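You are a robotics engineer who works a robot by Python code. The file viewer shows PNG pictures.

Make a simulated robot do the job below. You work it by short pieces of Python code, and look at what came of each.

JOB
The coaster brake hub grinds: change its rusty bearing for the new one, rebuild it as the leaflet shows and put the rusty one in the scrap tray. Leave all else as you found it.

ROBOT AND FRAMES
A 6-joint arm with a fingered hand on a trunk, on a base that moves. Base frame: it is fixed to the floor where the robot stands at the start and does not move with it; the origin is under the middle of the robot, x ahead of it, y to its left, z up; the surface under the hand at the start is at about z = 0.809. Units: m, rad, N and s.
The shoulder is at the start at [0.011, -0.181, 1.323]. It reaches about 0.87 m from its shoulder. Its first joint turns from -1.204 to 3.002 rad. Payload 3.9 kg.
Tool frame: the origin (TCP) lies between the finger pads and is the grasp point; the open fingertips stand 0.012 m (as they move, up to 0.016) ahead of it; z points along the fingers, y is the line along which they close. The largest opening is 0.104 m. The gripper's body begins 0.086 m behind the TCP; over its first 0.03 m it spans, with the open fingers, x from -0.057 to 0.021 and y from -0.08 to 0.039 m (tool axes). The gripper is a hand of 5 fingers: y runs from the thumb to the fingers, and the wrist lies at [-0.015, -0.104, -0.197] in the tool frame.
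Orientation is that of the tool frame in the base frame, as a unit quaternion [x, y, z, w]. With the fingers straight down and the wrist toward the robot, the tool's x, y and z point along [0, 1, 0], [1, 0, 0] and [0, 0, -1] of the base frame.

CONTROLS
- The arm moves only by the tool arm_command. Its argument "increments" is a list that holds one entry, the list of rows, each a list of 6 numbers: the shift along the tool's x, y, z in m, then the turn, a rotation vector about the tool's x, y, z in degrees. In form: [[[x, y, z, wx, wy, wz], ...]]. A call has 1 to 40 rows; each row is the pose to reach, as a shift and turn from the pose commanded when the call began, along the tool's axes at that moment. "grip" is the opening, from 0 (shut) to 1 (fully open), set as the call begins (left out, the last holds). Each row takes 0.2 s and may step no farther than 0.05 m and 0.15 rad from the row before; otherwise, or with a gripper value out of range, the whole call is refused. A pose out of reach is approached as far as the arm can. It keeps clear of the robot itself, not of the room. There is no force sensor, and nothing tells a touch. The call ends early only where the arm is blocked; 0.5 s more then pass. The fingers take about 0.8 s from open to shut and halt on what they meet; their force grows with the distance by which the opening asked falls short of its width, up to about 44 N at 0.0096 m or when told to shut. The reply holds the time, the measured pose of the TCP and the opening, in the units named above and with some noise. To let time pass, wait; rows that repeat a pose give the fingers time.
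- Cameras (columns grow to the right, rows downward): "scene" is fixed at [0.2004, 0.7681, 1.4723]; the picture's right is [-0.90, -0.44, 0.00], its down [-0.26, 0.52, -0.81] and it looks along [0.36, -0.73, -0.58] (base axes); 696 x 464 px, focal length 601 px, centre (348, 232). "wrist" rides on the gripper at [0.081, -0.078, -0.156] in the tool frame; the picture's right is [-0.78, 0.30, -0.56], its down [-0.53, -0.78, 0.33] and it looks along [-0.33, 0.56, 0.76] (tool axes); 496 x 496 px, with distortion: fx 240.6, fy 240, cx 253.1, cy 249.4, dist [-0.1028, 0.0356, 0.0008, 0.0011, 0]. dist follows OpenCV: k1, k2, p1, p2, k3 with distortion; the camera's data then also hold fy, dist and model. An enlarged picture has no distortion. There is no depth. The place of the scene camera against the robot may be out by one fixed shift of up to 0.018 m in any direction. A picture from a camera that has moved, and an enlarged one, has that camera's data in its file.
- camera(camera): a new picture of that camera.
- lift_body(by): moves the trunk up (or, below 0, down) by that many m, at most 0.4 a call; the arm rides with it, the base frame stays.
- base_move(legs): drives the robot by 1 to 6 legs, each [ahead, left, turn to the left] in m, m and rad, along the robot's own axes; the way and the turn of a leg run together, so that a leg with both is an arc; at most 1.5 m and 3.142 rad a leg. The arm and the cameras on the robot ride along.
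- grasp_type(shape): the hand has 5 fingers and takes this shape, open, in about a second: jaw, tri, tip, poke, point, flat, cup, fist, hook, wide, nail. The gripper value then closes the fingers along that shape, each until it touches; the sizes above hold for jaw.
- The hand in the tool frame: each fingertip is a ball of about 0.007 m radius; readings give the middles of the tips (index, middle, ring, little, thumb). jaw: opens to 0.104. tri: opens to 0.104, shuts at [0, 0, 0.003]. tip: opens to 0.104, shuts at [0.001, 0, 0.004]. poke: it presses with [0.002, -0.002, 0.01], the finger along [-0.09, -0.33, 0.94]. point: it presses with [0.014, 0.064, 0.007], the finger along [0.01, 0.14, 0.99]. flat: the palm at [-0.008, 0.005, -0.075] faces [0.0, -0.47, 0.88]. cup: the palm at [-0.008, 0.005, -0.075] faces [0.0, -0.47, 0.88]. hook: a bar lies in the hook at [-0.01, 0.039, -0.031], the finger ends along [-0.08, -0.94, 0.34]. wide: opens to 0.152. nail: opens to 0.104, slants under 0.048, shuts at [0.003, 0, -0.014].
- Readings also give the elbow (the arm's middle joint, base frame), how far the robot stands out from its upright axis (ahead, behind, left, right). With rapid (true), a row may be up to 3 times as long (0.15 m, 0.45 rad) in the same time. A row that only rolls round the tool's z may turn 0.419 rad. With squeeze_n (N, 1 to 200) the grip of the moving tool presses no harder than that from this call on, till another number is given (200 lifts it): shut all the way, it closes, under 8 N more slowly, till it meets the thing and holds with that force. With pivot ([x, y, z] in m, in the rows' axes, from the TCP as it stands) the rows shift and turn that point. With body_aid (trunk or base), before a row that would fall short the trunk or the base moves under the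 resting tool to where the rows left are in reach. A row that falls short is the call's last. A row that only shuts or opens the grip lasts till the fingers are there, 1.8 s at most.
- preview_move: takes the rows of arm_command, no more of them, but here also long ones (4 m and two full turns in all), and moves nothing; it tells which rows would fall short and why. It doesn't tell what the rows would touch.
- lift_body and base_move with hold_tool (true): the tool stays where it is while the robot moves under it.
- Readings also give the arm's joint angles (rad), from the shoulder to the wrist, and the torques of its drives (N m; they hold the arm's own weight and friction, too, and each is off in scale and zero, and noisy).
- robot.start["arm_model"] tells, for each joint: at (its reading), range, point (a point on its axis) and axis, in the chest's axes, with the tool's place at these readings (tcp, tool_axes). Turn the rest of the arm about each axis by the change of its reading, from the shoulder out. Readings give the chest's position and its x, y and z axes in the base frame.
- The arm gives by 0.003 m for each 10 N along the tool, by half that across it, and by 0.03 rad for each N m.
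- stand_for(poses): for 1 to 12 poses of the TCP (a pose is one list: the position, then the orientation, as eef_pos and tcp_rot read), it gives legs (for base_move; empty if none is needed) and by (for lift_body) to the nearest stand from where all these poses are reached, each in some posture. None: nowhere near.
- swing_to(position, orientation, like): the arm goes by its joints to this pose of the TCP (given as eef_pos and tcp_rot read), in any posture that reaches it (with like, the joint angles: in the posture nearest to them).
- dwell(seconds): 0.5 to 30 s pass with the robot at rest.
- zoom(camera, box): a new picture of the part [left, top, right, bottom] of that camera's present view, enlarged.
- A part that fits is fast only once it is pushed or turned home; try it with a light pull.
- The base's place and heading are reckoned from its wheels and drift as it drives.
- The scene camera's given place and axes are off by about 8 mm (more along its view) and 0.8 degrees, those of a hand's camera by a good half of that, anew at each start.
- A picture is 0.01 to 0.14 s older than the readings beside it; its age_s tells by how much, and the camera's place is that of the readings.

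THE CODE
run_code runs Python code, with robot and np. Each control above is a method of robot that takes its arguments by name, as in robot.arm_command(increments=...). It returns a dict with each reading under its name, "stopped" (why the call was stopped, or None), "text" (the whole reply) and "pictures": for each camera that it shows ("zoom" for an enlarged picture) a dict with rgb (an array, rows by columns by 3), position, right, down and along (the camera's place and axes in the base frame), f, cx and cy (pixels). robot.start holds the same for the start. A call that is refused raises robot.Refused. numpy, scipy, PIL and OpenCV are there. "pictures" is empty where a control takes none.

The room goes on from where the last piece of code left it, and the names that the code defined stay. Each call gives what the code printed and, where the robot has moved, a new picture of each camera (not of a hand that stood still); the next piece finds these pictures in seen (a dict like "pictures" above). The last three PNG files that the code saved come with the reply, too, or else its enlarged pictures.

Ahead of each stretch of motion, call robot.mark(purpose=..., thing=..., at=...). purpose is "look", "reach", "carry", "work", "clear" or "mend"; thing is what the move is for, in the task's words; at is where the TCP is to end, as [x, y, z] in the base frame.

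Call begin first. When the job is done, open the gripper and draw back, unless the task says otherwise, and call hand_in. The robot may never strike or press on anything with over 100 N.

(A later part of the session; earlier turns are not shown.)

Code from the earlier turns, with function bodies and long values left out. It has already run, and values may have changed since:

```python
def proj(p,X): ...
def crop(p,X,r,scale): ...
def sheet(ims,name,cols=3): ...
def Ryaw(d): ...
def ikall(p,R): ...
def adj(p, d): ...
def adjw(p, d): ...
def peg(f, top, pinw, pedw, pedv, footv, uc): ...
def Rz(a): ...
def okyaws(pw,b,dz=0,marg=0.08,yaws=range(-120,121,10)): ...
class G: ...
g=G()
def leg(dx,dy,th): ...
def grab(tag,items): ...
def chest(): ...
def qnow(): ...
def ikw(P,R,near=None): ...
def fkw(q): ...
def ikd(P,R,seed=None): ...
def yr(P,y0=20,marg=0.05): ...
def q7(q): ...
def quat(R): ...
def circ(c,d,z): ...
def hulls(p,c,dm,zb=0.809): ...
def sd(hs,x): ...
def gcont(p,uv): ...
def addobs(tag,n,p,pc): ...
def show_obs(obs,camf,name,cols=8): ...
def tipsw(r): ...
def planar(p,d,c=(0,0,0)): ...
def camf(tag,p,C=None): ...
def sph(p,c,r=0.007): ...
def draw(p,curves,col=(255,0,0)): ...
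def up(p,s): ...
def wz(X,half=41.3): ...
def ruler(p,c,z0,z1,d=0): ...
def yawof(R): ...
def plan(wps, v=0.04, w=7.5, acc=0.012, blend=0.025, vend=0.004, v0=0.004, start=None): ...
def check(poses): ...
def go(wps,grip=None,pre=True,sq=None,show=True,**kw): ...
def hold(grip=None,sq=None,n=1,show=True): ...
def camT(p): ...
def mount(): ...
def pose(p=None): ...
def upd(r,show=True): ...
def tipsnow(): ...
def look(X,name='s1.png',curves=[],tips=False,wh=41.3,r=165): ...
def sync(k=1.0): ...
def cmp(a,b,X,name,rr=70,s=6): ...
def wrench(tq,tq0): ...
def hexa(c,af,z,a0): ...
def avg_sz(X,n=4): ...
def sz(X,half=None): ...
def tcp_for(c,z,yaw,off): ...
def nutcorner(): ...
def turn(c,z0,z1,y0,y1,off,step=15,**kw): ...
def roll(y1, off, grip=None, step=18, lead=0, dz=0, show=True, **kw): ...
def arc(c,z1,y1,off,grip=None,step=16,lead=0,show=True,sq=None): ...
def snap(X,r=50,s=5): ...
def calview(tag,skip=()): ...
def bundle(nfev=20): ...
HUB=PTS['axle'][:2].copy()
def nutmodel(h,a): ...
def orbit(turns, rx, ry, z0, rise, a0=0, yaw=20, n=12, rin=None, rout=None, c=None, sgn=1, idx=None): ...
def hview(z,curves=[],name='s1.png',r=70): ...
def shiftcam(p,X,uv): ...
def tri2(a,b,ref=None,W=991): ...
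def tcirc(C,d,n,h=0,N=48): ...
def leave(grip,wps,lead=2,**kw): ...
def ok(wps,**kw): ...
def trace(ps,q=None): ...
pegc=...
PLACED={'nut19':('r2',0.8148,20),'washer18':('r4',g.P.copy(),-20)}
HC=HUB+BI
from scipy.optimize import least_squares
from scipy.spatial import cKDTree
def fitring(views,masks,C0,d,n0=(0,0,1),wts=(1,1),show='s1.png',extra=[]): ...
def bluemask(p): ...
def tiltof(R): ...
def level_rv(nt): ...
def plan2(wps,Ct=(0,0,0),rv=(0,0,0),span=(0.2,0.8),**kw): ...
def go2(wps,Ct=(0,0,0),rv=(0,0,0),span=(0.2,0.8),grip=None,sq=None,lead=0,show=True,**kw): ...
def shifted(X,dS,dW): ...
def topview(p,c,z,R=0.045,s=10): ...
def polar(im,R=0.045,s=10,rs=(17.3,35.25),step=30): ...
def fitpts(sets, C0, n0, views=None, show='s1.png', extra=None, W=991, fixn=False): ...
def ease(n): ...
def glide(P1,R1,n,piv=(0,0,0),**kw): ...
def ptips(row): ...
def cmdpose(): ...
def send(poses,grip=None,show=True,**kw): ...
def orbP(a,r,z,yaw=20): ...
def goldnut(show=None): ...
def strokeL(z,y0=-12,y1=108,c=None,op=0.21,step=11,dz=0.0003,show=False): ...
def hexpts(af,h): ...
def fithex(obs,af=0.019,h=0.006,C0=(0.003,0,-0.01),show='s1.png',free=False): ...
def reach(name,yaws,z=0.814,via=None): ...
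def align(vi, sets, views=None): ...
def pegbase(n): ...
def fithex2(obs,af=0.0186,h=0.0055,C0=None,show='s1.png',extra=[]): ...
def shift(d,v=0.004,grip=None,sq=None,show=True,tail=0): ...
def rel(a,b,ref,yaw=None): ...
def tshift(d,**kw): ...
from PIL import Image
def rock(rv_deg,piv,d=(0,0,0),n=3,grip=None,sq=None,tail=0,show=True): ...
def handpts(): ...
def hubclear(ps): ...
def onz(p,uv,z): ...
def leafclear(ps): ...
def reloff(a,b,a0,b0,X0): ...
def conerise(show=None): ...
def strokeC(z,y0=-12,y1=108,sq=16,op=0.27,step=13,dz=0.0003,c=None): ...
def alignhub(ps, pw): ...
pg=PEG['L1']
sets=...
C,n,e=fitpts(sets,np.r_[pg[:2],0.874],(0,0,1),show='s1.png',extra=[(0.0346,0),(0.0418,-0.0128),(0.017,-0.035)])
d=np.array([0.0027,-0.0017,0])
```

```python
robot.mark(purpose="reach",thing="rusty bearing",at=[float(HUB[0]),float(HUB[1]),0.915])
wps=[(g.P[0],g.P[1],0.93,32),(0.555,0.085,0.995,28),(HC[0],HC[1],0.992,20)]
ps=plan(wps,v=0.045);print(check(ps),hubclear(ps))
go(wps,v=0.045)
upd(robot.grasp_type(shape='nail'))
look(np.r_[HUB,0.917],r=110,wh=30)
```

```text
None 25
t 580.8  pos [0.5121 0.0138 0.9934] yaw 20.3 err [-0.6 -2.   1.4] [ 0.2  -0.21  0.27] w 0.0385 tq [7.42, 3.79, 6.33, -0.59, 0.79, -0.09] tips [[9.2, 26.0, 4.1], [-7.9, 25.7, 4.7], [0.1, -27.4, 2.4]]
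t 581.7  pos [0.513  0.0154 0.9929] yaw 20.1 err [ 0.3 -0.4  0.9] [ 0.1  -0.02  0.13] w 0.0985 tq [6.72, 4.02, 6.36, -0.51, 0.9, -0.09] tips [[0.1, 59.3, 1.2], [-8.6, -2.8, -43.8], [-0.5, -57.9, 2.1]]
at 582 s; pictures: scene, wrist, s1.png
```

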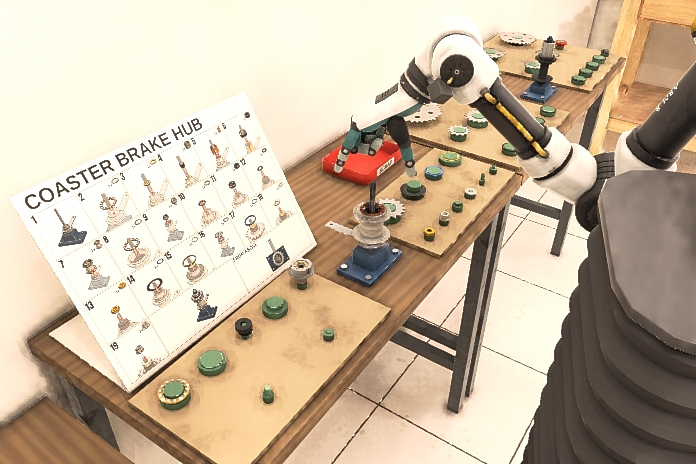

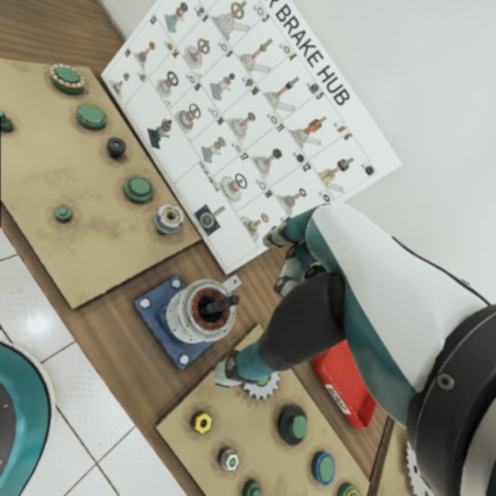

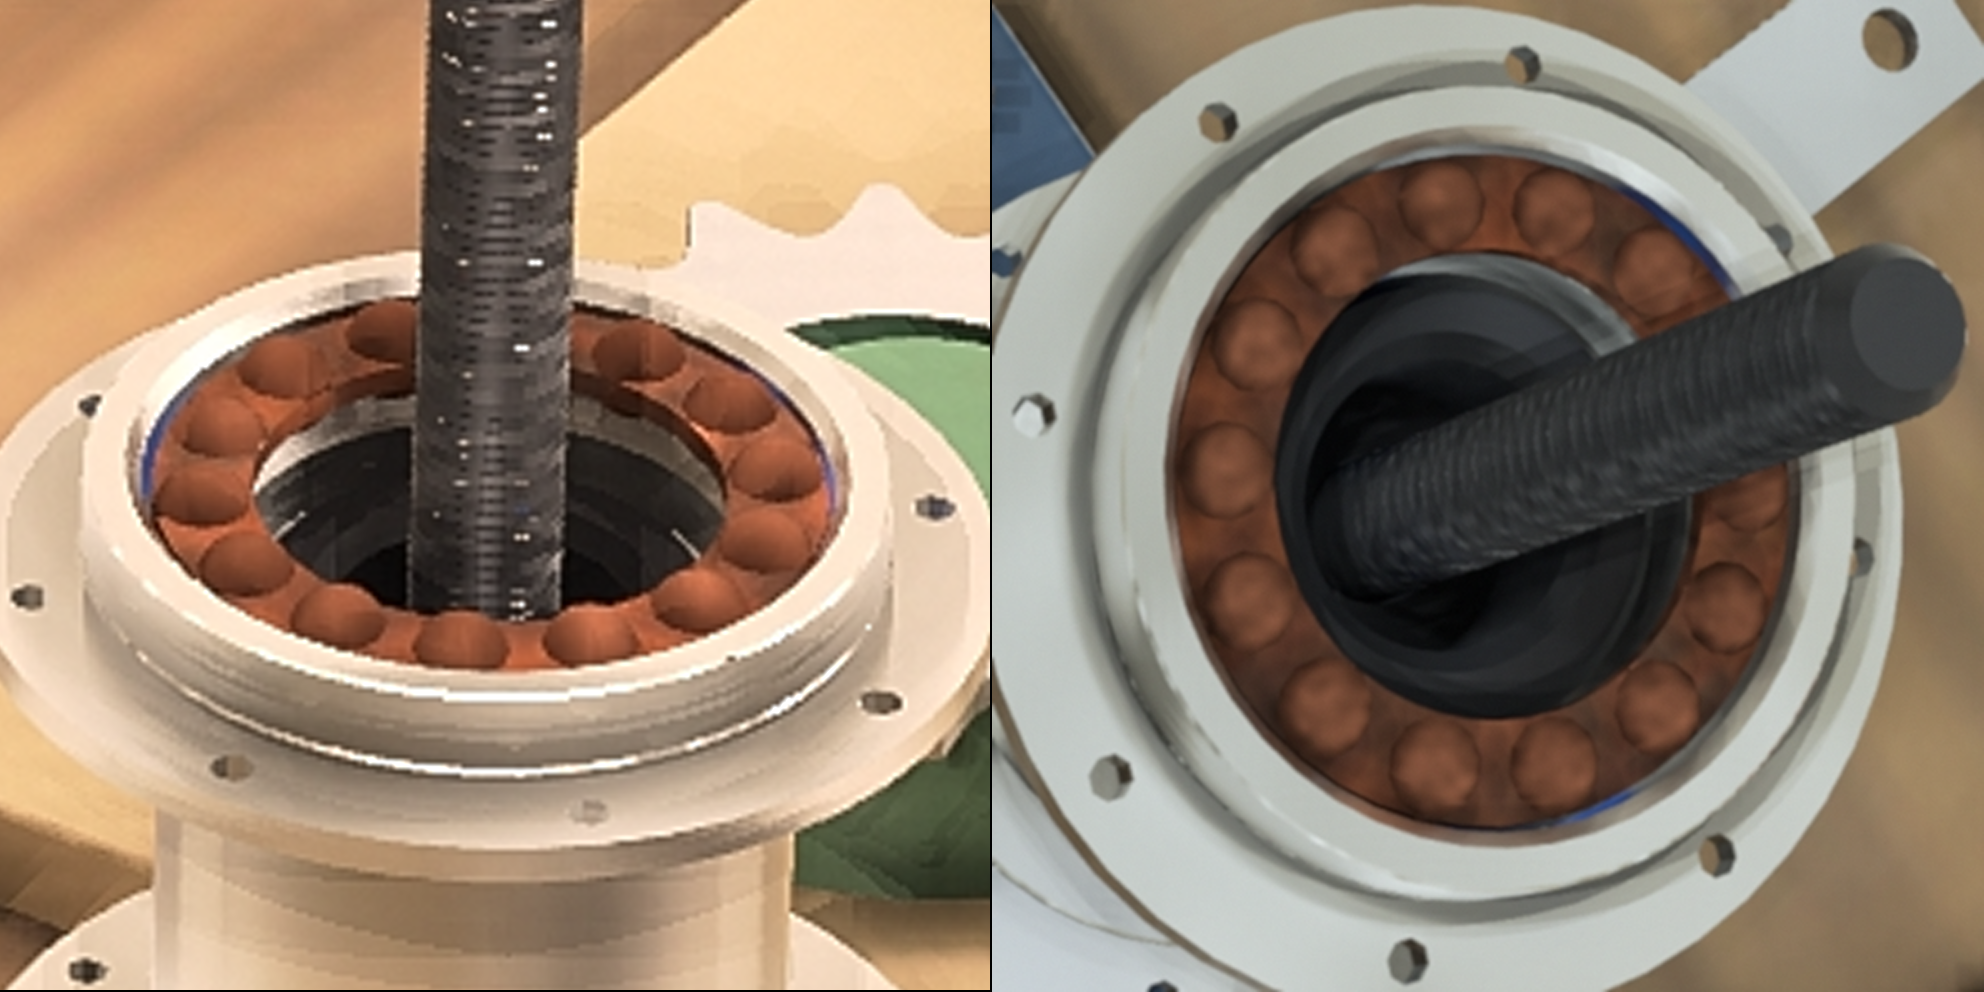

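```python
def fitc(pts0,pts1,d0,z0,c0=None,fixc=False):
    c0=HUB if c0 is None else c0
    def res(x):
        cv=circ(np.array(c0)+(0 if fixc else x[:2]*1e-3),d0+x[2]*1e-3,z0+x[3]*1e-3);o=[]
        for vi,q in((0,pts0),(1,pts1)):
            if not q:continue
            u=proj(g.views[vi],cv);u=np.concatenate([np.linspace(a,b,12) for a,b in zip(u[:-1],u[1:])])
            q=np.array(q,float)-[991*vi,0];dd,i=cKDTree(u).query(q);i=np.clip(i,3,len(u)-4);tg=u[i+3]-u[i-3];tg/=np.linalg.norm(tg,axis=1)[:,None]+1e-9
            o.append((q-u[i])[:,0]*tg[:,1]-(q-u[i])[:,1]*tg[:,0])
        return np.concatenate(o)
    s=least_squares(res,np.zeros(4),jac=lambda d:np.stack([(res(d+e*0.1)-res(d-e*0.1))/0.2 for e in np.eye(4)],1),loss='soft_l1',f_scale=3)
    return np.array(c0)+s.x[:2]*1e-3,d0+s.x[2]*1e-3,z0+s.x[3]*1e-3,np.sqrt((s.fun**2).mean())
v0=list(g.views)
p=dict(g.views[1]);d=np.array([1908-991,322])-proj(p,np.r_[HUB,0.970][None])[0];print(d)
R={}
R['rim_out']=fitc([(84,460),(120,560),(250,655),(380,688),(500,697),(620,685),(760,635),(865,550),(888,490),(840,370),(740,300),(600,260),(400,253),(250,285),(130,365)],[(1130,460),(1165,290),(1280,150),(1480,86),(1680,140),(1780,240),(1858,450),(1830,680),(1740,810),(1520,893),(1300,830),(1170,670)],0.0497,0.919)
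R['rim_in']=fitc([(130,470),(175,565),(300,640),(500,673),(700,635),(820,550),(850,480),(800,378),(700,315),(600,287),(400,277),(260,310),(160,385)],[(1164,460),(1200,300),(1310,175),(1480,125),(1660,175),(1820,480),(1790,660),(1700,780),(1520,846),(1330,790),(1205,650)],0.0444,0.919)
R['cage_in']=fitc([(253,485),(275,438),(340,390),(410,370),(600,380),(680,420),(720,470),(727,500),(290,570),(410,610),(560,616),(680,575)],[(1276,470),(1300,360),(1370,280),(1480,250),(1590,285),(1698,510),(1680,600),(1600,690),(1500,718),(1380,685),(1300,590)],0.0293,0.917)
R['cage_out']=fitc([(155,500),(175,425),(250,355),(400,305),(600,315),(720,360),(810,430),(830,520)],[(1180,450),(1220,300),(1320,200),(1480,155),(1620,190),(1720,290),(1788,490),(1760,650),(1680,765),(1520,828),(1350,785)],0.0415,0.917)
for k,v in R.items():print(k,((v[0]-HUB)*1e3).round(1),round(v[1]*1e3,1),round(v[2],4),round(v[3],1))
sheet([draw(v,[circ(x[0],x[1],x[2]) for x in R.values()],(0,255,255)) for v in g.views],'s1.png')
X=np.r_[0.622,0.412,0.823];a=sz(X);p=crop(camf('S',a),X,150,4.0);Image.fromarray(p['rgb']).save('s2.png')
```

```text
[-0.1892 -7.9132]
rim_out [ 0.8 -0. ] 50.1 0.9188 3.8
rim_in [0.4 0.4] 44.7 0.9191 3.1
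cage_in [0.1 0.5] 29.2 0.9175 3.0
cage_out [0.  0.3] 42.0 0.9177 3.4
at 582 s; pictures: s1.png, s2.png
```

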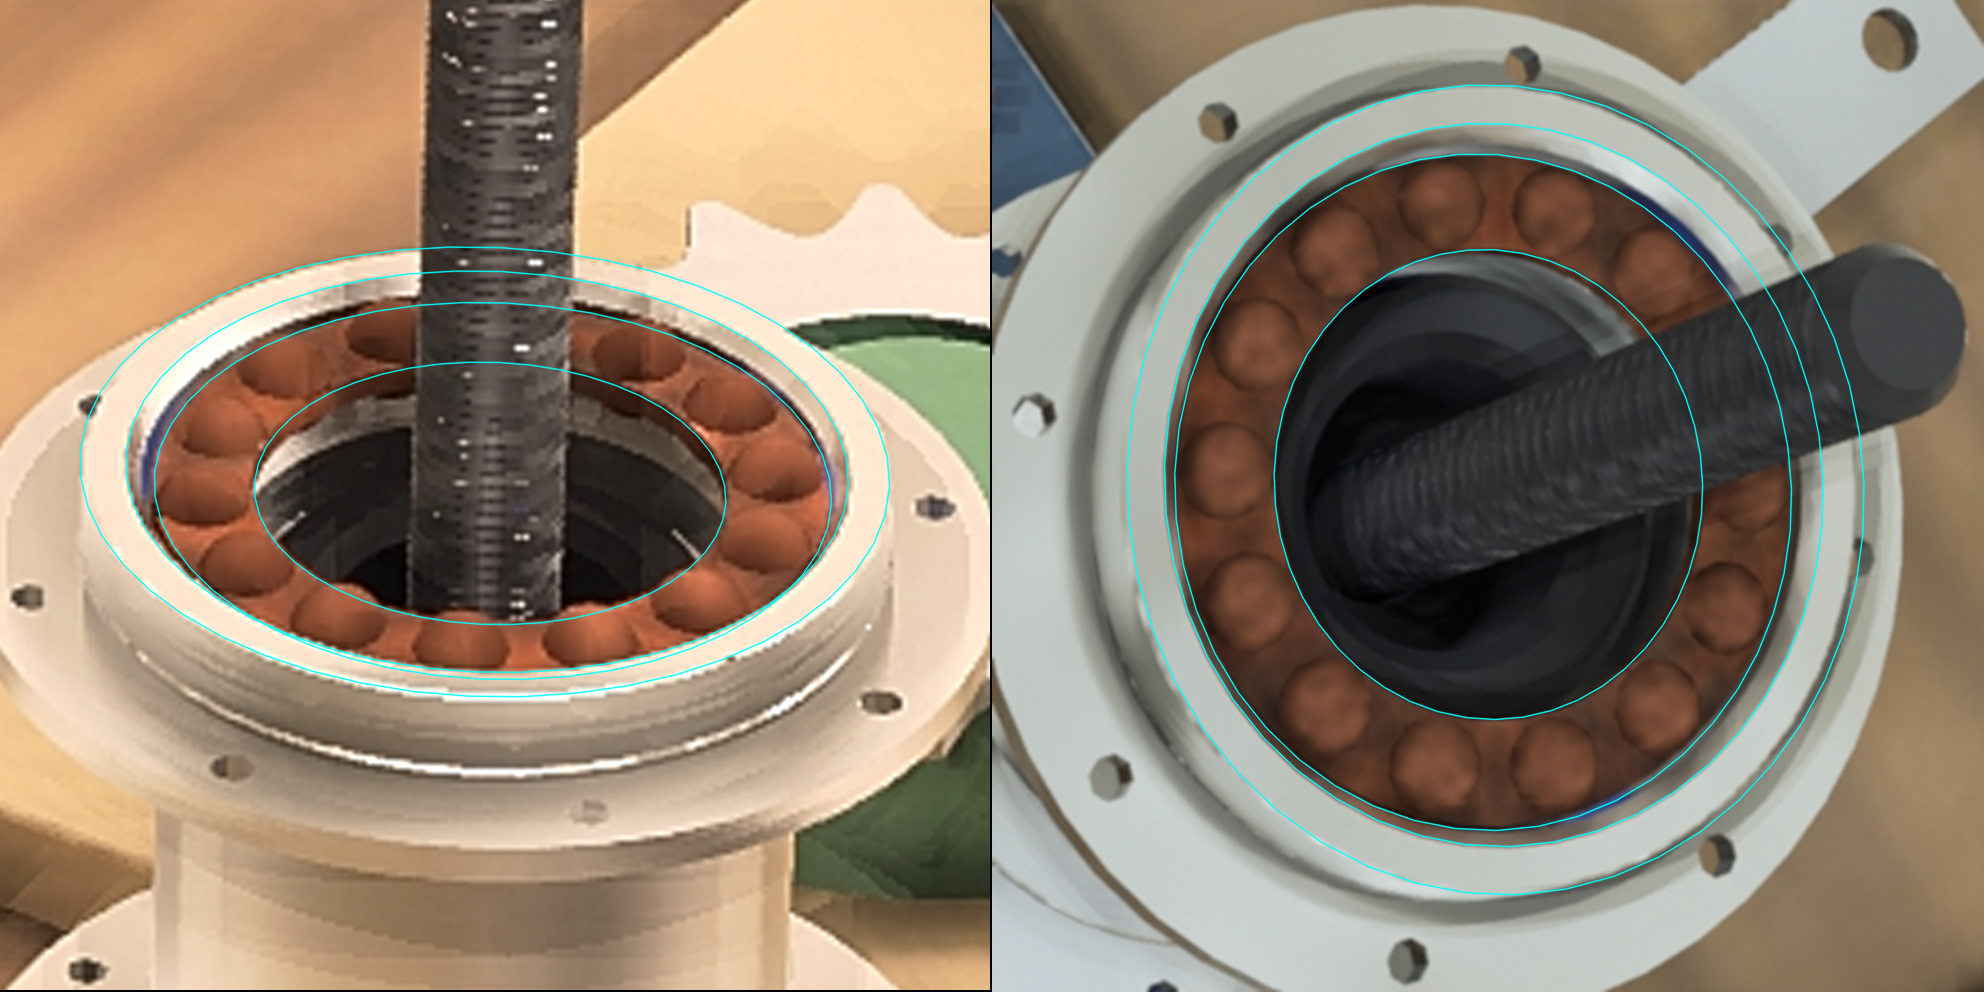

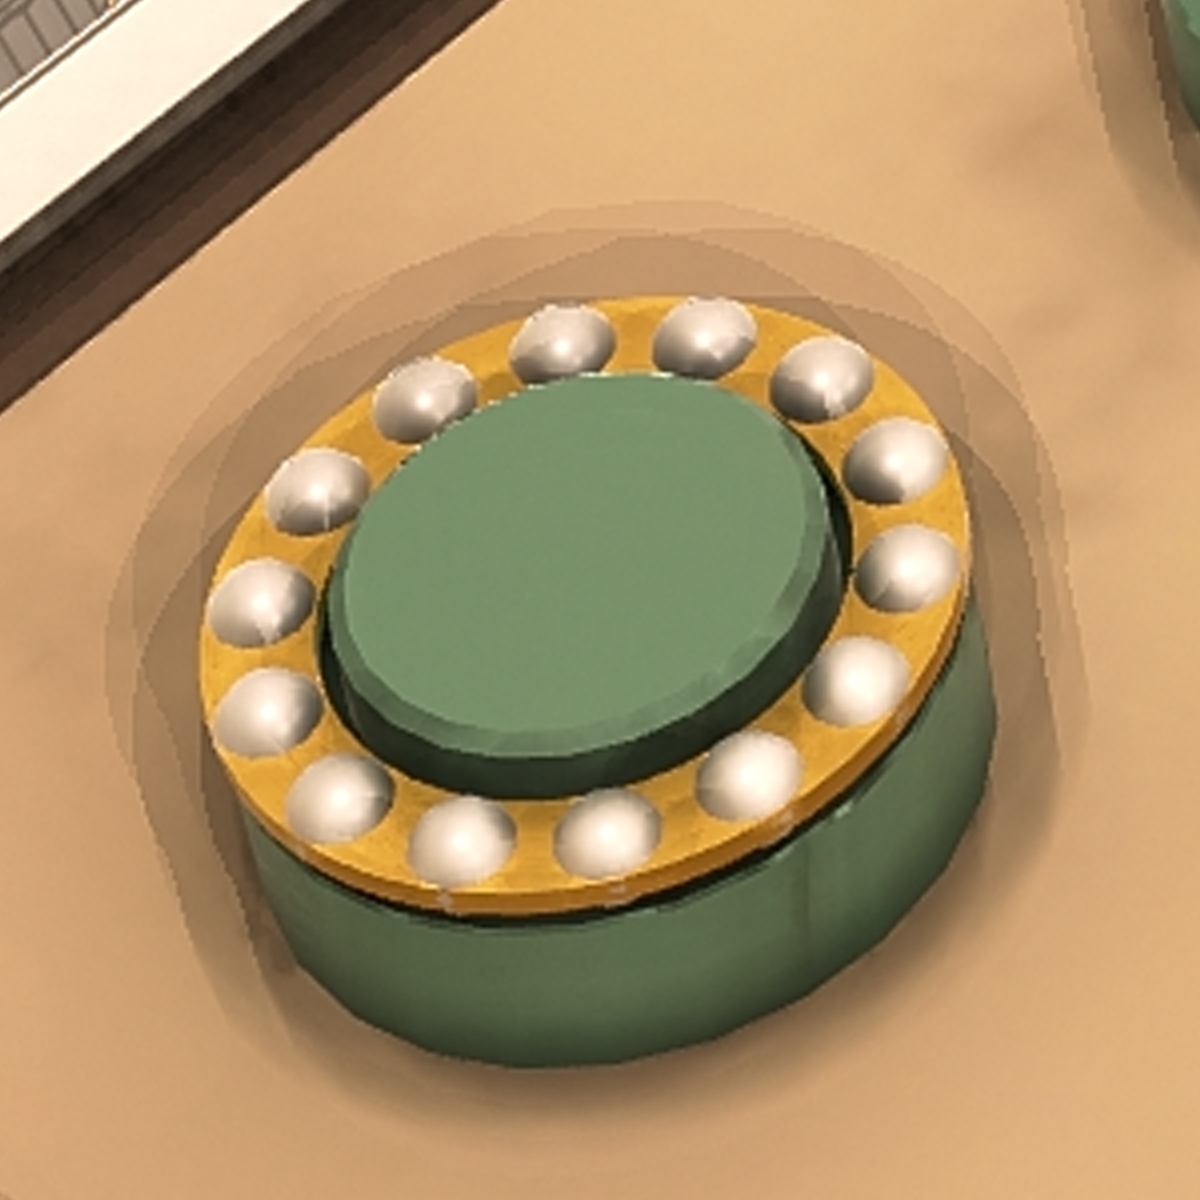

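```python
Cs=np.array([0.0017,-0.0003,-0.0055]);rvB=np.radians([-1.0,3.5,0]);HB=HC+Ryaw(20)[:2,:2]@np.array([0.0010,0.0018])
wps=[(HB[0],HB[1],0.975,20,0.012),(HB[0],HB[1],0.9225,20,0.010)]
go2(wps,Cs,rvB,(0.0,0.35),grip=0.40,v=0.012,blend=0.002)
look(np.r_[HUB,0.922],r=150,wh=46,tips=False)
```

```text
t 583.9  pos [0.5131 0.0168 0.9173] yaw 20.2 err [-1.8  0.5  0.4] [0.12 0.19 0.24] w 0.0419 tq [6.14, 4.4, 7.78, -0.66, 1.09, -0.04] tips [[1.2, 27.5, -14.8], [-9.5, -3.9, -46.7], [0.6, -29.7, -15.3]]
at 584 s; pictures: scene, wrist, s1.png
```

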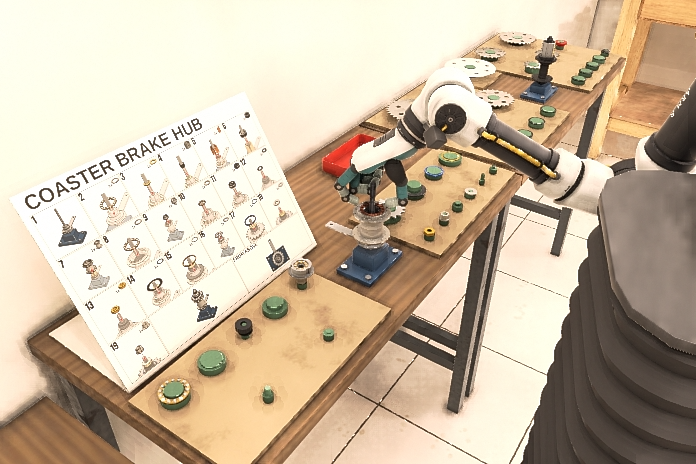

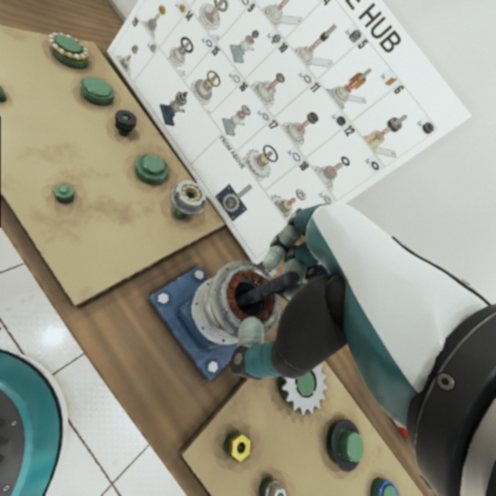

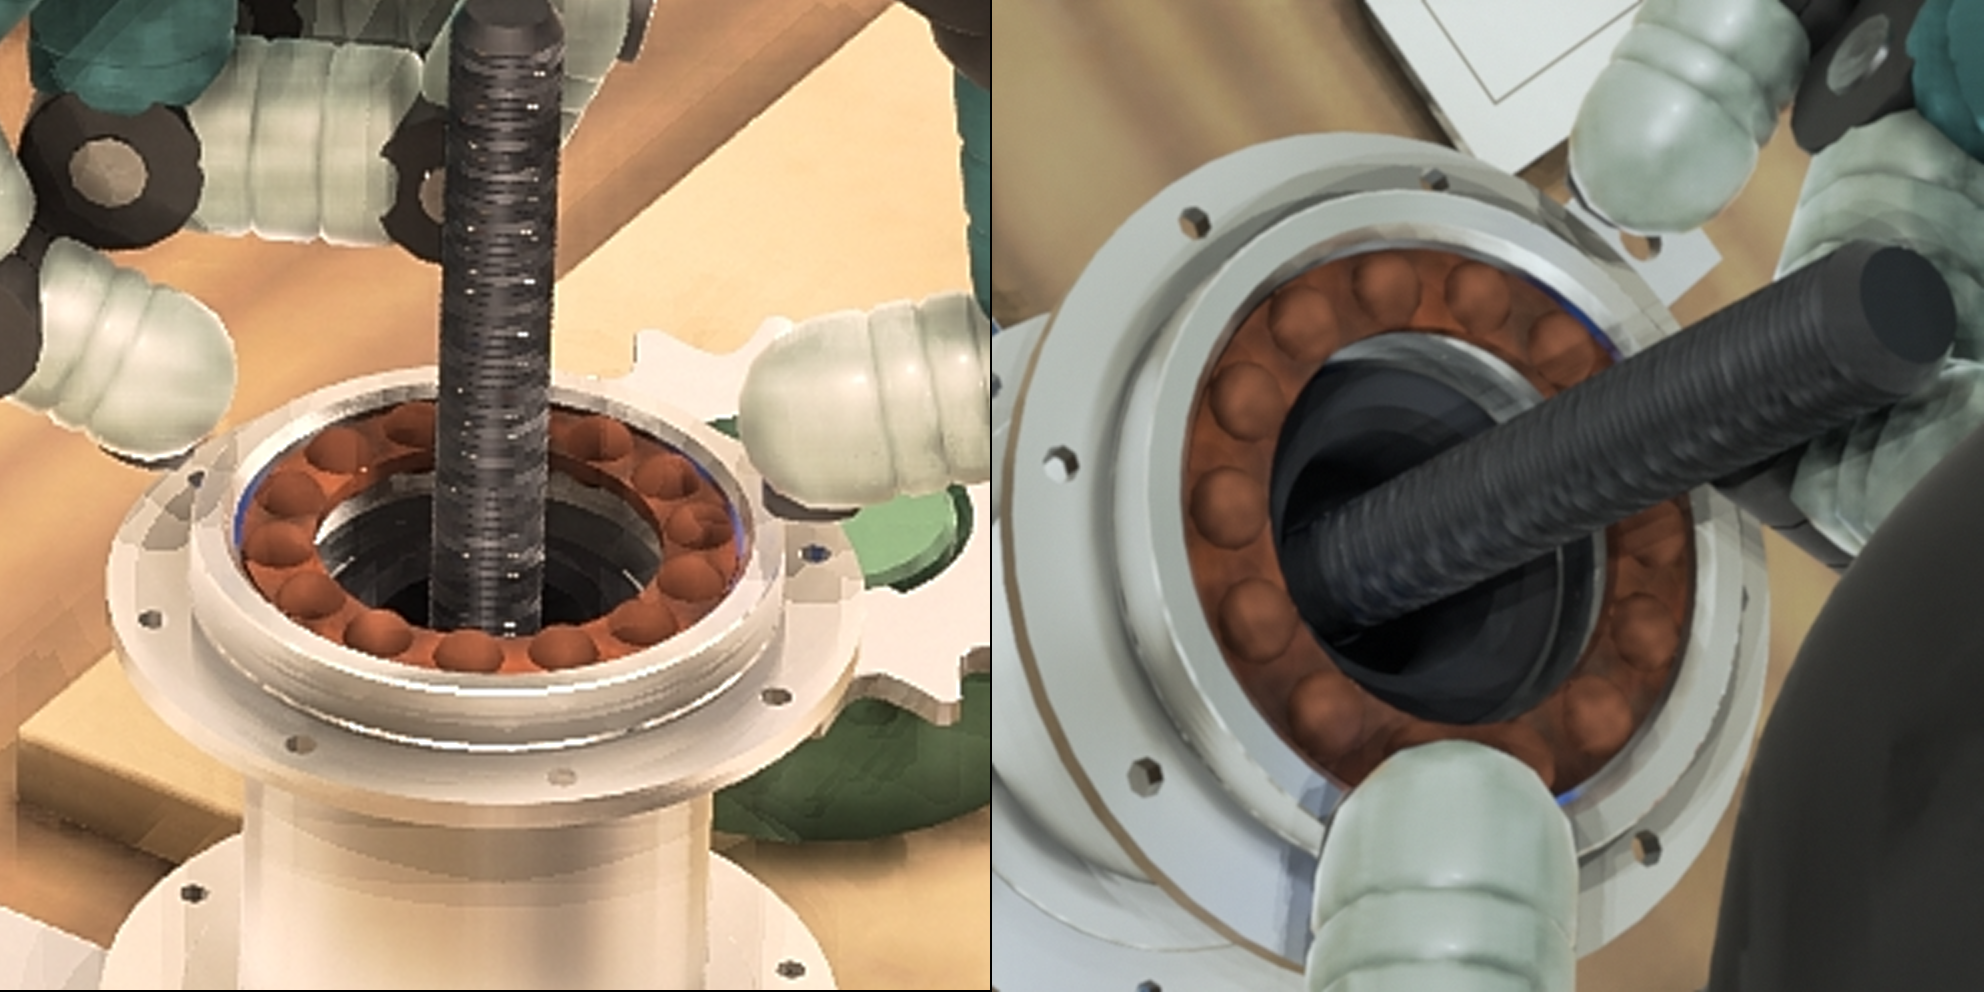

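```python
rimc=circ(HUB+[0.0005,0.0002],0.0501,0.9189)
align(0,[(rimc,[(191,520),(215,590),(320,662),(490,692),(660,668),(760,595),(783,545),(240,435),(400,372),(600,378),(700,418)])])
align(1,[(rimc,[(1143,470),(1165,345),(1260,232),(1400,189),(1560,222),(1650,295),(1742,550),(1715,720),(1620,835),(1175,650),(1270,795)])])
ref=np.r_[HUB+[0.0001,0.0004],0.9190]
for nm,a,b in(('index',(153,375),(1660,145)),('thumb',(822,420),(1445,868))):print(nm,rel(a,b,ref))
```

```text
view 0 shift px [-0.7  0.6] rms 1.7
view 1 shift px [-6.6 19.8] rms 7.4
index (array([ -1. ,  28.9, -12.2]), array([0.04, 0.04]))
thumb (array([ -1.8, -27.5, -11.7]), array([0.24, 0.24]))
at 584 s; pictures: none, as the robot has not moved
```

```python
d=Ryaw(20)@np.array([0.0002,-0.0006,0])
send([(g.P+d*min(1,h/0.003)-[0,0,h],g.R) for h in (0.0015,0.0035,0.005,0.006)])
look(np.r_[HUB,0.922],name='s2.png',r=150,wh=46)
hold(0,5)
look(np.r_[HUB,0.922],r=150,wh=46)
```

```text
t 585.0  pos [0.5141 0.0171 0.9127] yaw 20.1 err [-0.2  0.9  1.8] [0.05 0.19 0.16] w 0.0419 tq [6.2, 4.81, 6.63, -0.44, 0.91, -0.1] tips [[1.2, 27.5, -14.8], [-9.5, -3.9, -46.7], [0.6, -29.7, -15.3]]
t 585.8  pos [0.5143 0.0172 0.9126] yaw 20.1 err [0.1 1.  1.7] [0.07 0.17 0.17] w 0.0345 tq [5.92, 4.48, 7.02, -0.57, 0.84, -0.11] tips [[2.6, 23.2, -15.0], [-9.5, -3.9, -46.7], [2.6, -26.9, -14.4]]
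at 586 s; pictures: scene, wrist, s2.png, s1.png
```

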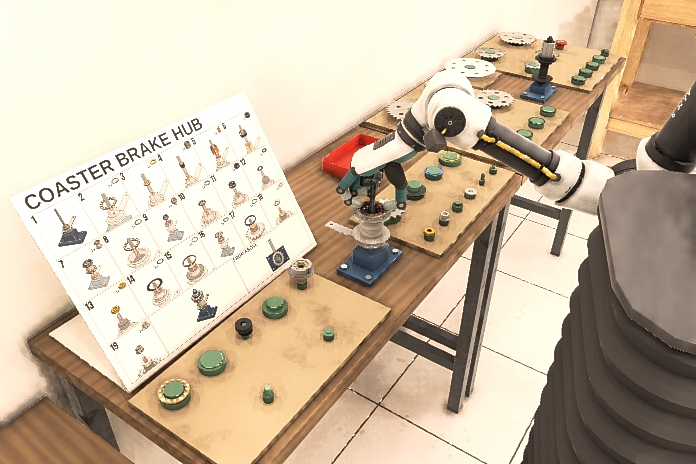

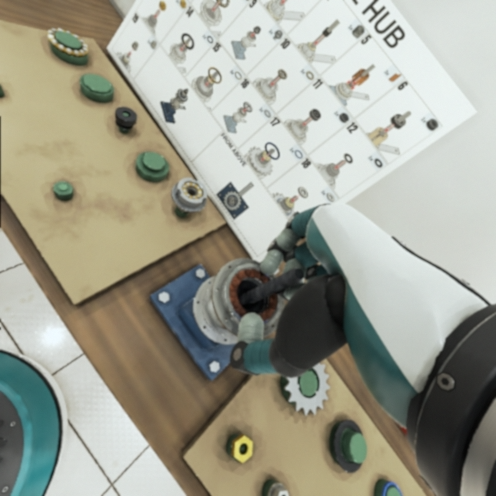

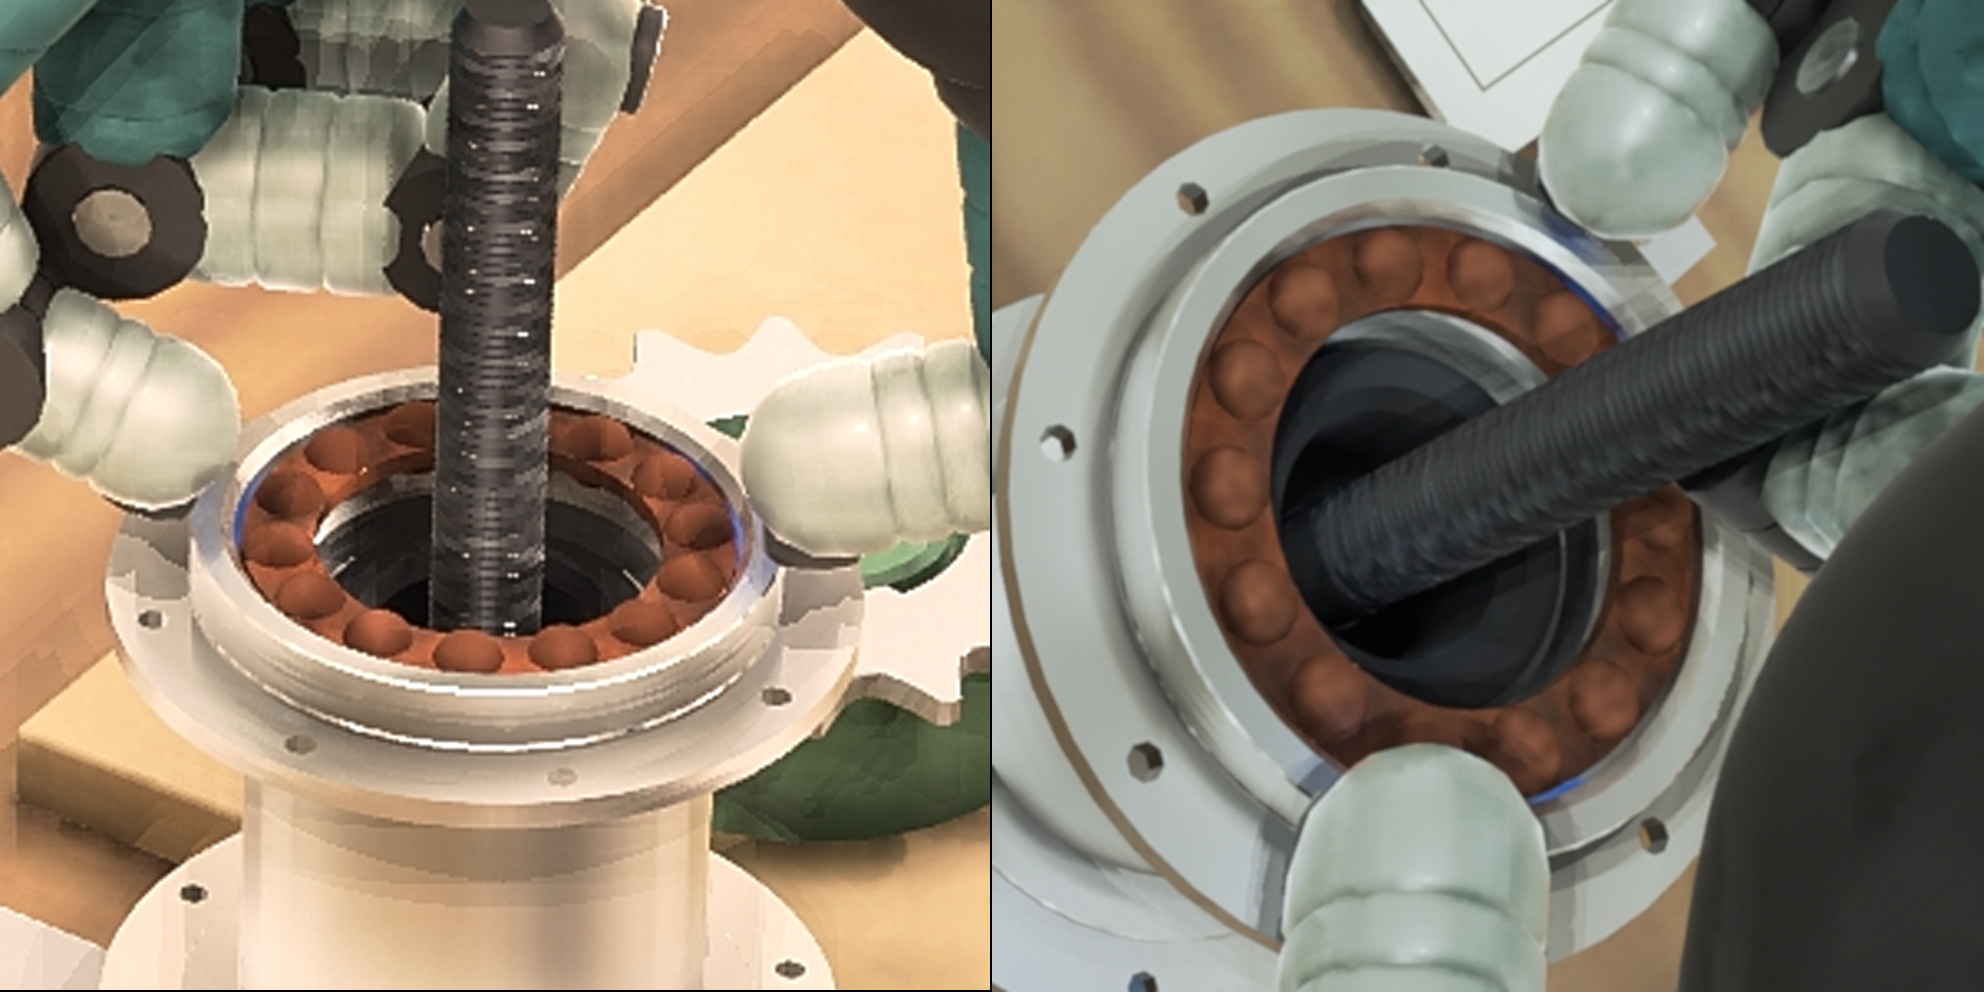

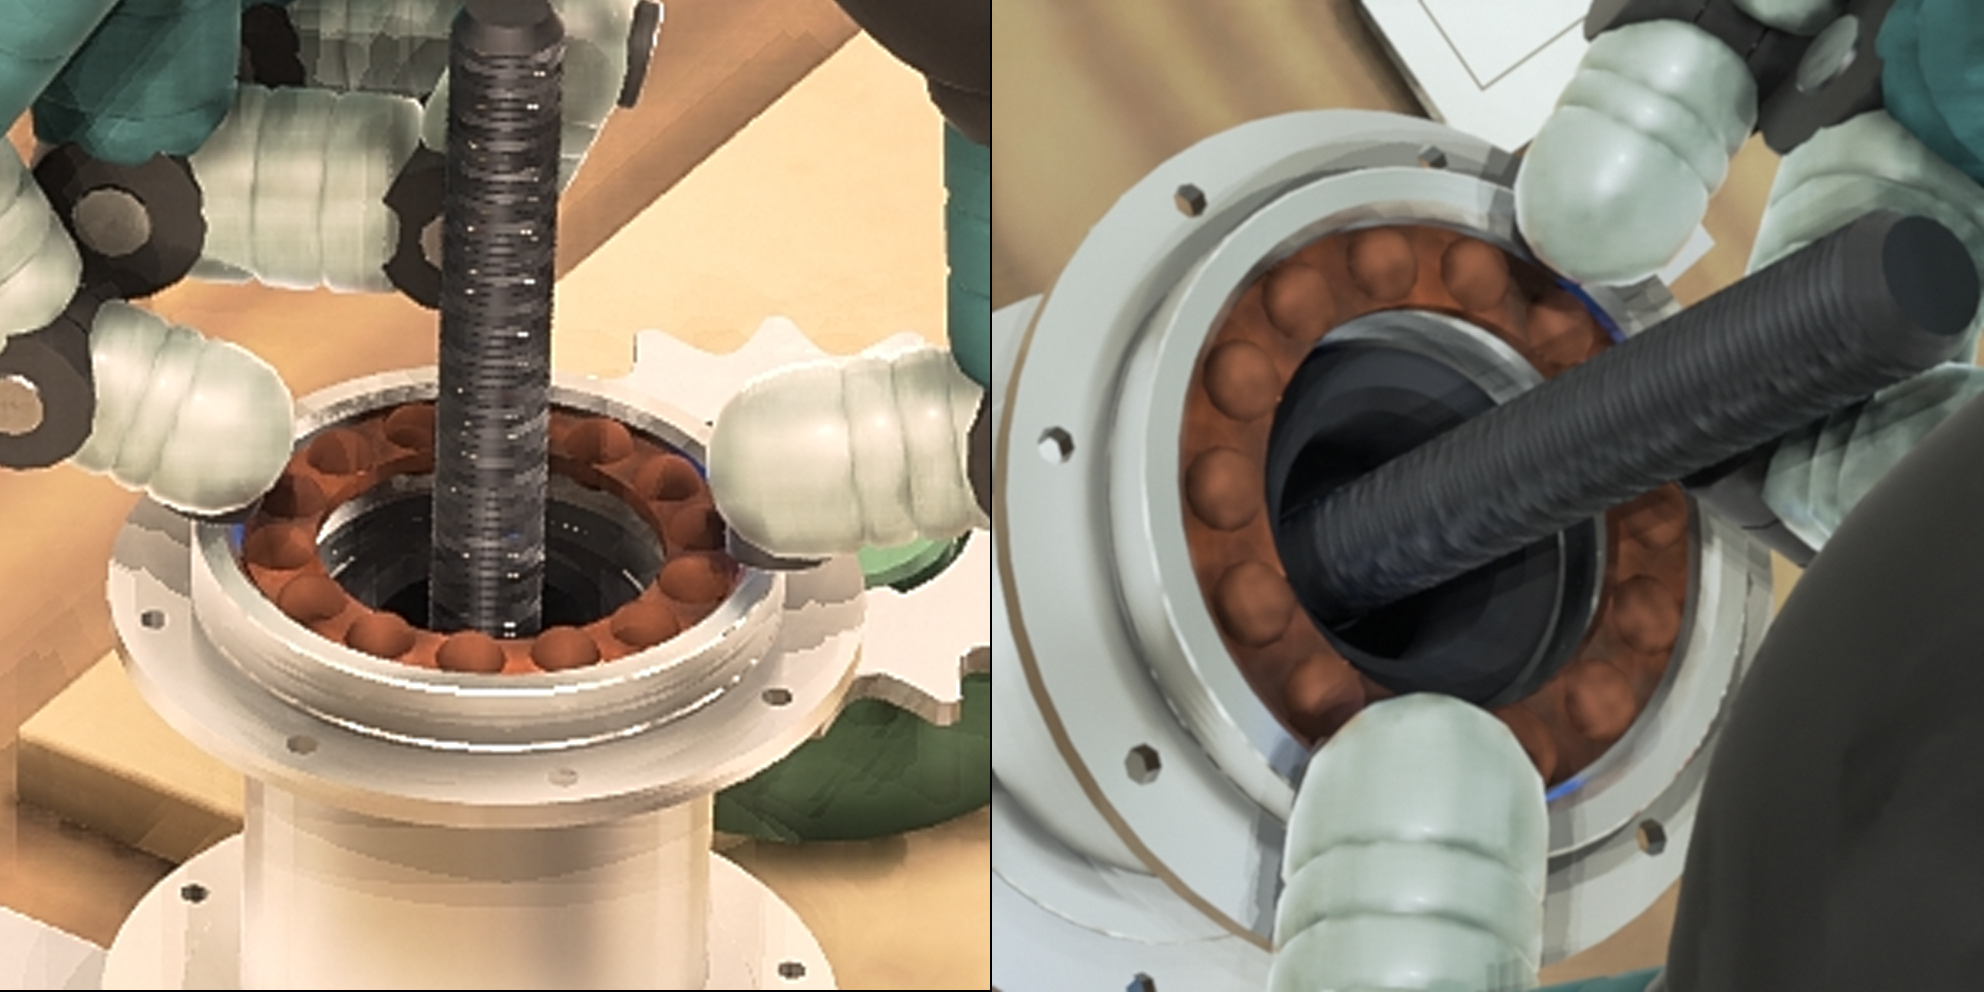

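```python
robot.mark(purpose="carry",thing="rusty bearing",at=[0.67,-0.30,0.83])
send([(g.P+[0,0,h],g.R) for h in (0.001,0.002,0.003,0.0045,0.006)])
look(np.r_[HUB,0.922],r=150,wh=46)
```

```text
t 587.3  pos [0.514  0.0165 0.917 ] yaw 20.3 err [-0.3  0.3  0.1] [0.06 0.18 0.3 ] w 0.0092 tq [5.39, 5.3, 7.15, -0.63, 0.56, -0.18] tips [[2.9, 10.4, -13.7], [-9.2, -4.0, -47.5], [2.3, -14.0, -14.1]]
at 588 s; pictures: scene, wrist, s1.png
```

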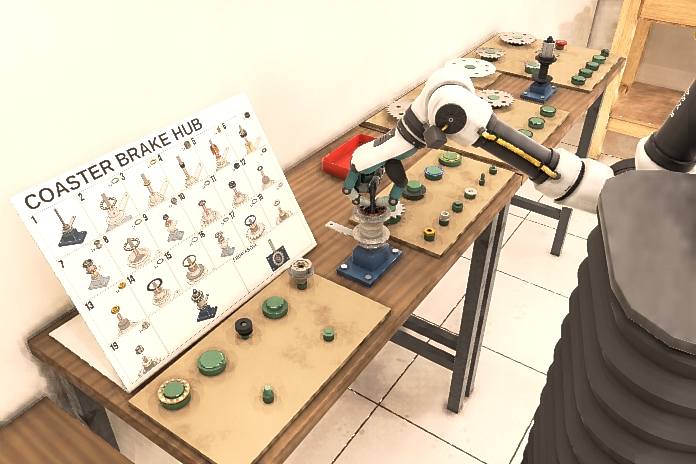

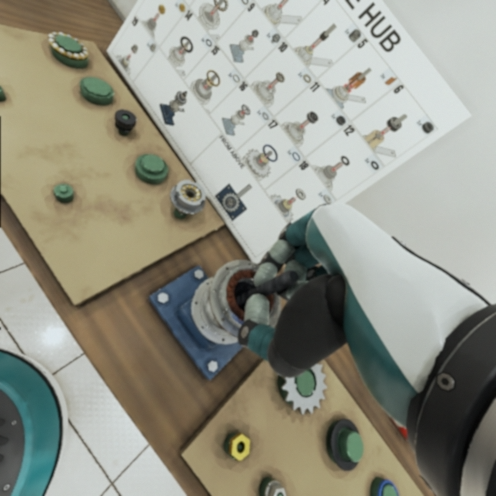

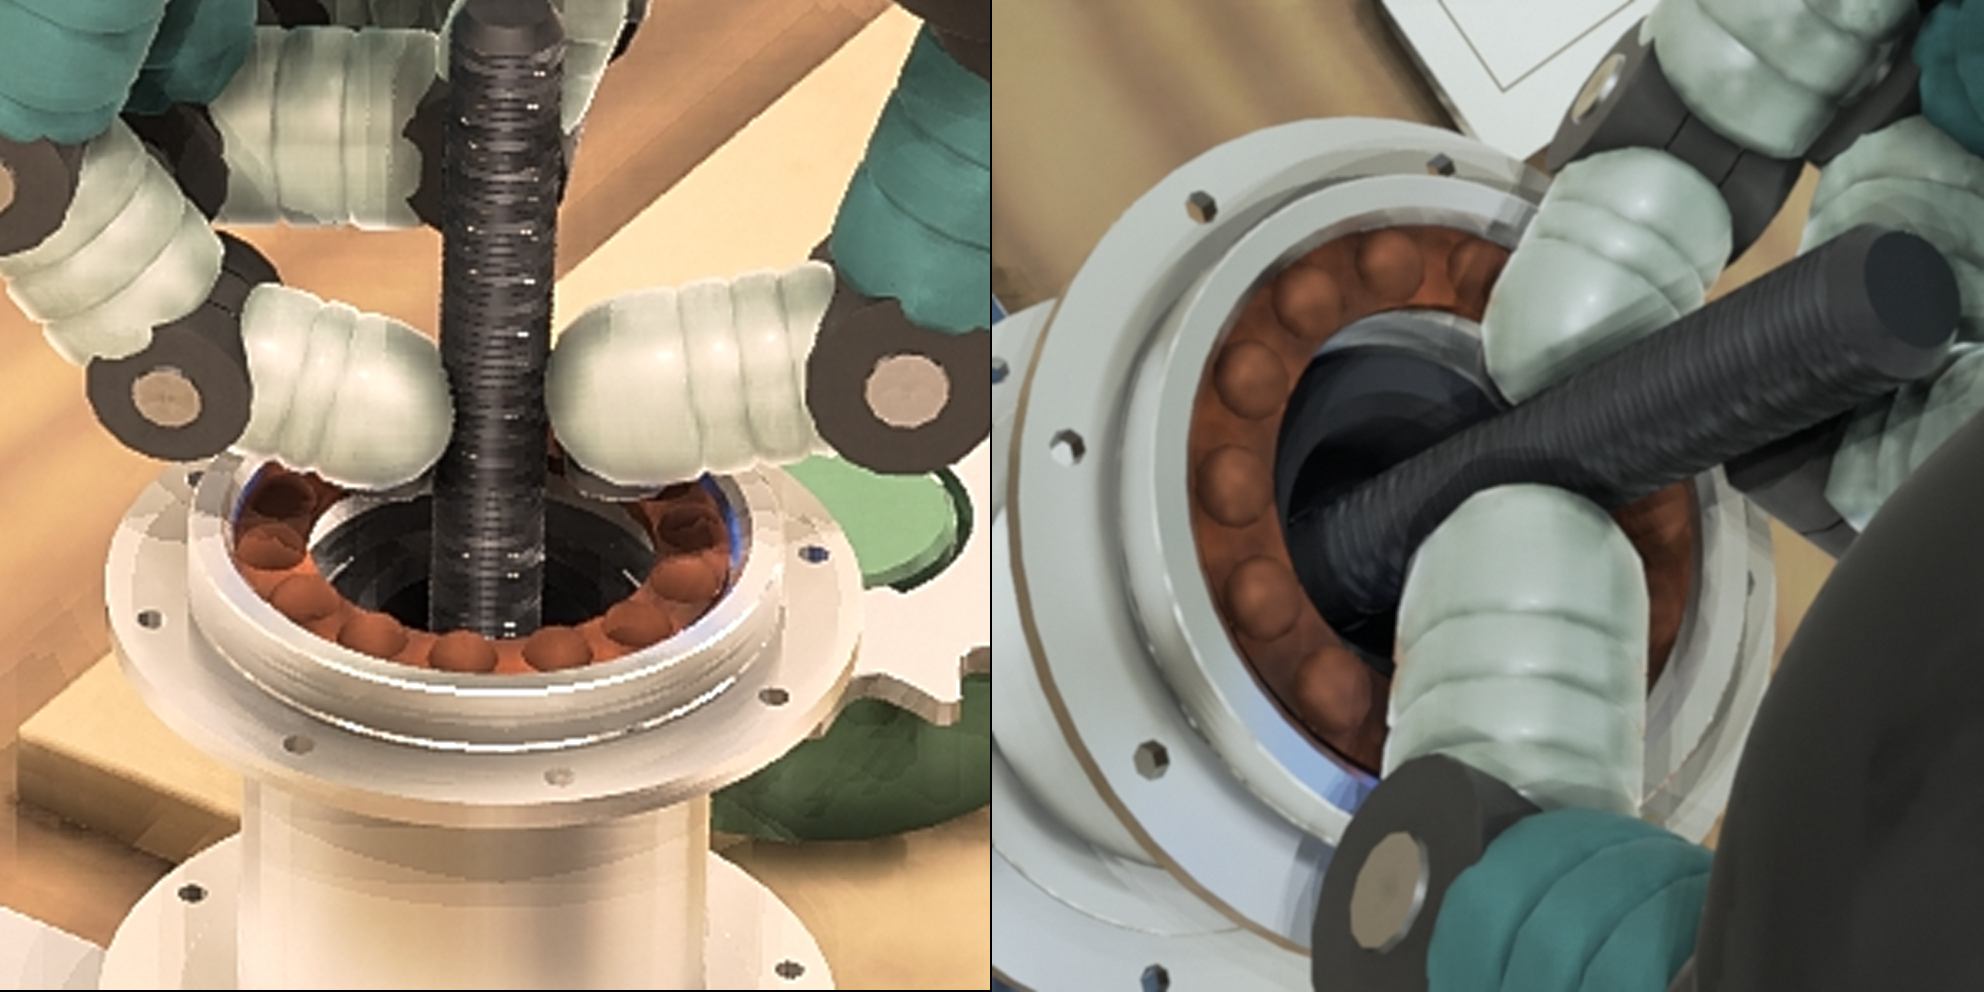

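```python
def hookeval(th,ro,s,f,zc,along=5.6,dors=(5.05,6.35),hw=4.0):
    # hub frame mm: X lateral outward, Y forward, Z up from the ring's equator
    t=np.radians(th);r=np.radians(ro)
    Rr=np.array([[np.cos(r),0,np.sin(r)],[0,1,0],[-np.sin(r),0,np.cos(r)]])  # top leans outward
    a=Rr@np.array([0,np.cos(t),-np.sin(t)]);d=Rr@np.array([0,-np.sin(t),-np.cos(t)]);l=Rr@np.array([1,0,0.])
    c=np.array([s,f,zc])
    A,D,Lt=np.meshgrid(np.linspace(-3,along,18),dors,np.linspace(-hw,hw,9))
    Pn=c+A.reshape(-1,1)*a+D.reshape(-1,1)*d+Lt.reshape(-1,1)*l
    Rn=np.hypot(Pn[:,0],Pn[:,1]);dt=np.hypot(Rn-17.8,Pn[:,2])-3.175;k=dt.argmin()
    alpha=np.degrees(np.arctan2(Pn[k,2],17.8-Rn[k]))
    Cc=c-np.linspace(0,18,19)[:,None]*a;Rc=np.hypot(Cc[:,0],Cc[:,1])
    pr=(10.175-np.hypot(Rc-17.8,Cc[:,2])).max();pa=(11.75-Rc).max()
    return dt[k],alpha,pr,pa,Pn[:,2].min(),Rn[Pn[:,2]<0].max() if (Pn[:,2]<0).any() else 0
for pm in (0.3,0.8,1.4):
    out=[]
    for th in (15,22,30,38):
        for ro in (0,10,20,30):
            best=None
            for s in (11.0,11.5,12.0):
                for zc in np.arange(5.5,9.6,0.25):
                    prev=None
                    for f in np.arange(-6,12,0.25):
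                        e=hookeval(th,ro,s,f,zc)
                        if prev is not None and prev[0]>0.0 and e[0]<=0:
                            if e[2]<=pm and e[3]<=0.6 and (best is None or e[1]<best[0]):best=(round(e[1]),th,ro,s,f,zc,round(e[2],2),round(e[3],2),round(e[4],1))
                            break
                        prev=e
            if best:out.append(best)
    print(pm);[print('  alpha,th,roll,s,f,zc,padring,padaxle,zmin',o) for o in sorted(out)[:5]]
```

```text
0.3
  alpha,th,roll,s,f,zc,padring,padaxle,zmin (0, 30, 10, 11.5, np.float64(1.25), np.float64(7.75), np.float64(0.23), np.float64(0.18), np.float64(-1.1))
  alpha,th,roll,s,f,zc,padring,padaxle,zmin (0, 38, 10, 11.5, np.float64(2.5), np.float64(8.0), np.float64(0.16), np.float64(0.02), np.float64(-1.0))
  alpha,th,roll,s,f,zc,padring,padaxle,zmin (3, 22, 10, 12.0, np.float64(-1.25), np.float64(8.75), np.float64(-0.29), np.float64(-0.31), np.float64(0.2))
  alpha,th,roll,s,f,zc,padring,padaxle,zmin (5, 22, 20, 11.0, np.float64(4.5), np.float64(8.0), np.float64(0.23), np.float64(0.24), np.float64(-0.9))
  alpha,th,roll,s,f,zc,padring,padaxle,zmin (6, 15, 10, 11.5, np.float64(0.25), np.float64(8.5), np.float64(-0.4), np.float64(0.25), np.float64(0.3))
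0.8
  alpha,th,roll,s,f,zc,padring,padaxle,zmin (-14, 30, 10, 11.0, np.float64(3.25), np.float64(7.0), np.float64(0.74), np.float64(0.47), np.float64(-1.9))
  alpha,th,roll,s,f,zc,padring,padaxle,zmin (-14, 38, 10, 11.0, np.float64(4.25), np.float64(7.25), np.float64(0.76), np.float64(0.27), np.float64(-1.8))
  alpha,th,roll,s,f,zc,padring,padaxle,zmin (-7, 30, 20, 11.0, np.float64(5.75), np.float64(7.75), np.float64(0.74), np.float64(-0.16), np.float64(-1.4))
  alpha,th,roll,s,f,zc,padring,padaxle,zmin (-6, 15, 20, 11.0, np.float64(3.5), np.float64(7.0), np.float64(0.79), np.float64(0.47), np.float64(-1.5))
  alpha,th,roll,s,f,zc,padring,padaxle,zmin (-4, 22, 20, 11.5, np.float64(3.75), np.float64(7.5), np.float64(0.75), np.float64(-0.16), np.float64(-1.4))
1.4
  alpha,th,roll,s,f,zc,padring,padaxle,zmin (-26, 22, 10, 11.0, np.float64(2.75), np.float64(6.0), np.float64(1.36), np.float64(0.58), np.float64(-2.6))
  alpha,th,roll,s,f,zc,padring,padaxle,zmin (-24, 30, 10, 11.0, np.float64(3.75), np.float64(6.5), np.float64(1.21), np.float64(0.43), np.float64(-2.4))
  alpha,th,roll,s,f,zc,padring,padaxle,zmin (-20, 15, 20, 11.0, np.float64(3.75), np.float64(6.25), np.float64(1.39), np.float64(0.45), np.float64(-2.2))
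  alpha,th,roll,s,f,zc,padring,padaxle,zmin (-19, 22, 20, 11.5, np.float64(4.0), np.float64(6.75), np.float64(1.39), np.float64(-0.2), np.float64(-2.1))
  alpha,th,roll,s,f,zc,padring,padaxle,zmin (-19, 38, 10, 11.0, np.float64(4.5), np.float64(7.0), np.float64(1.01), np.float64(0.24), np.float64(-2.0))
at 588 s; pictures: none, as the robot has not moved
```

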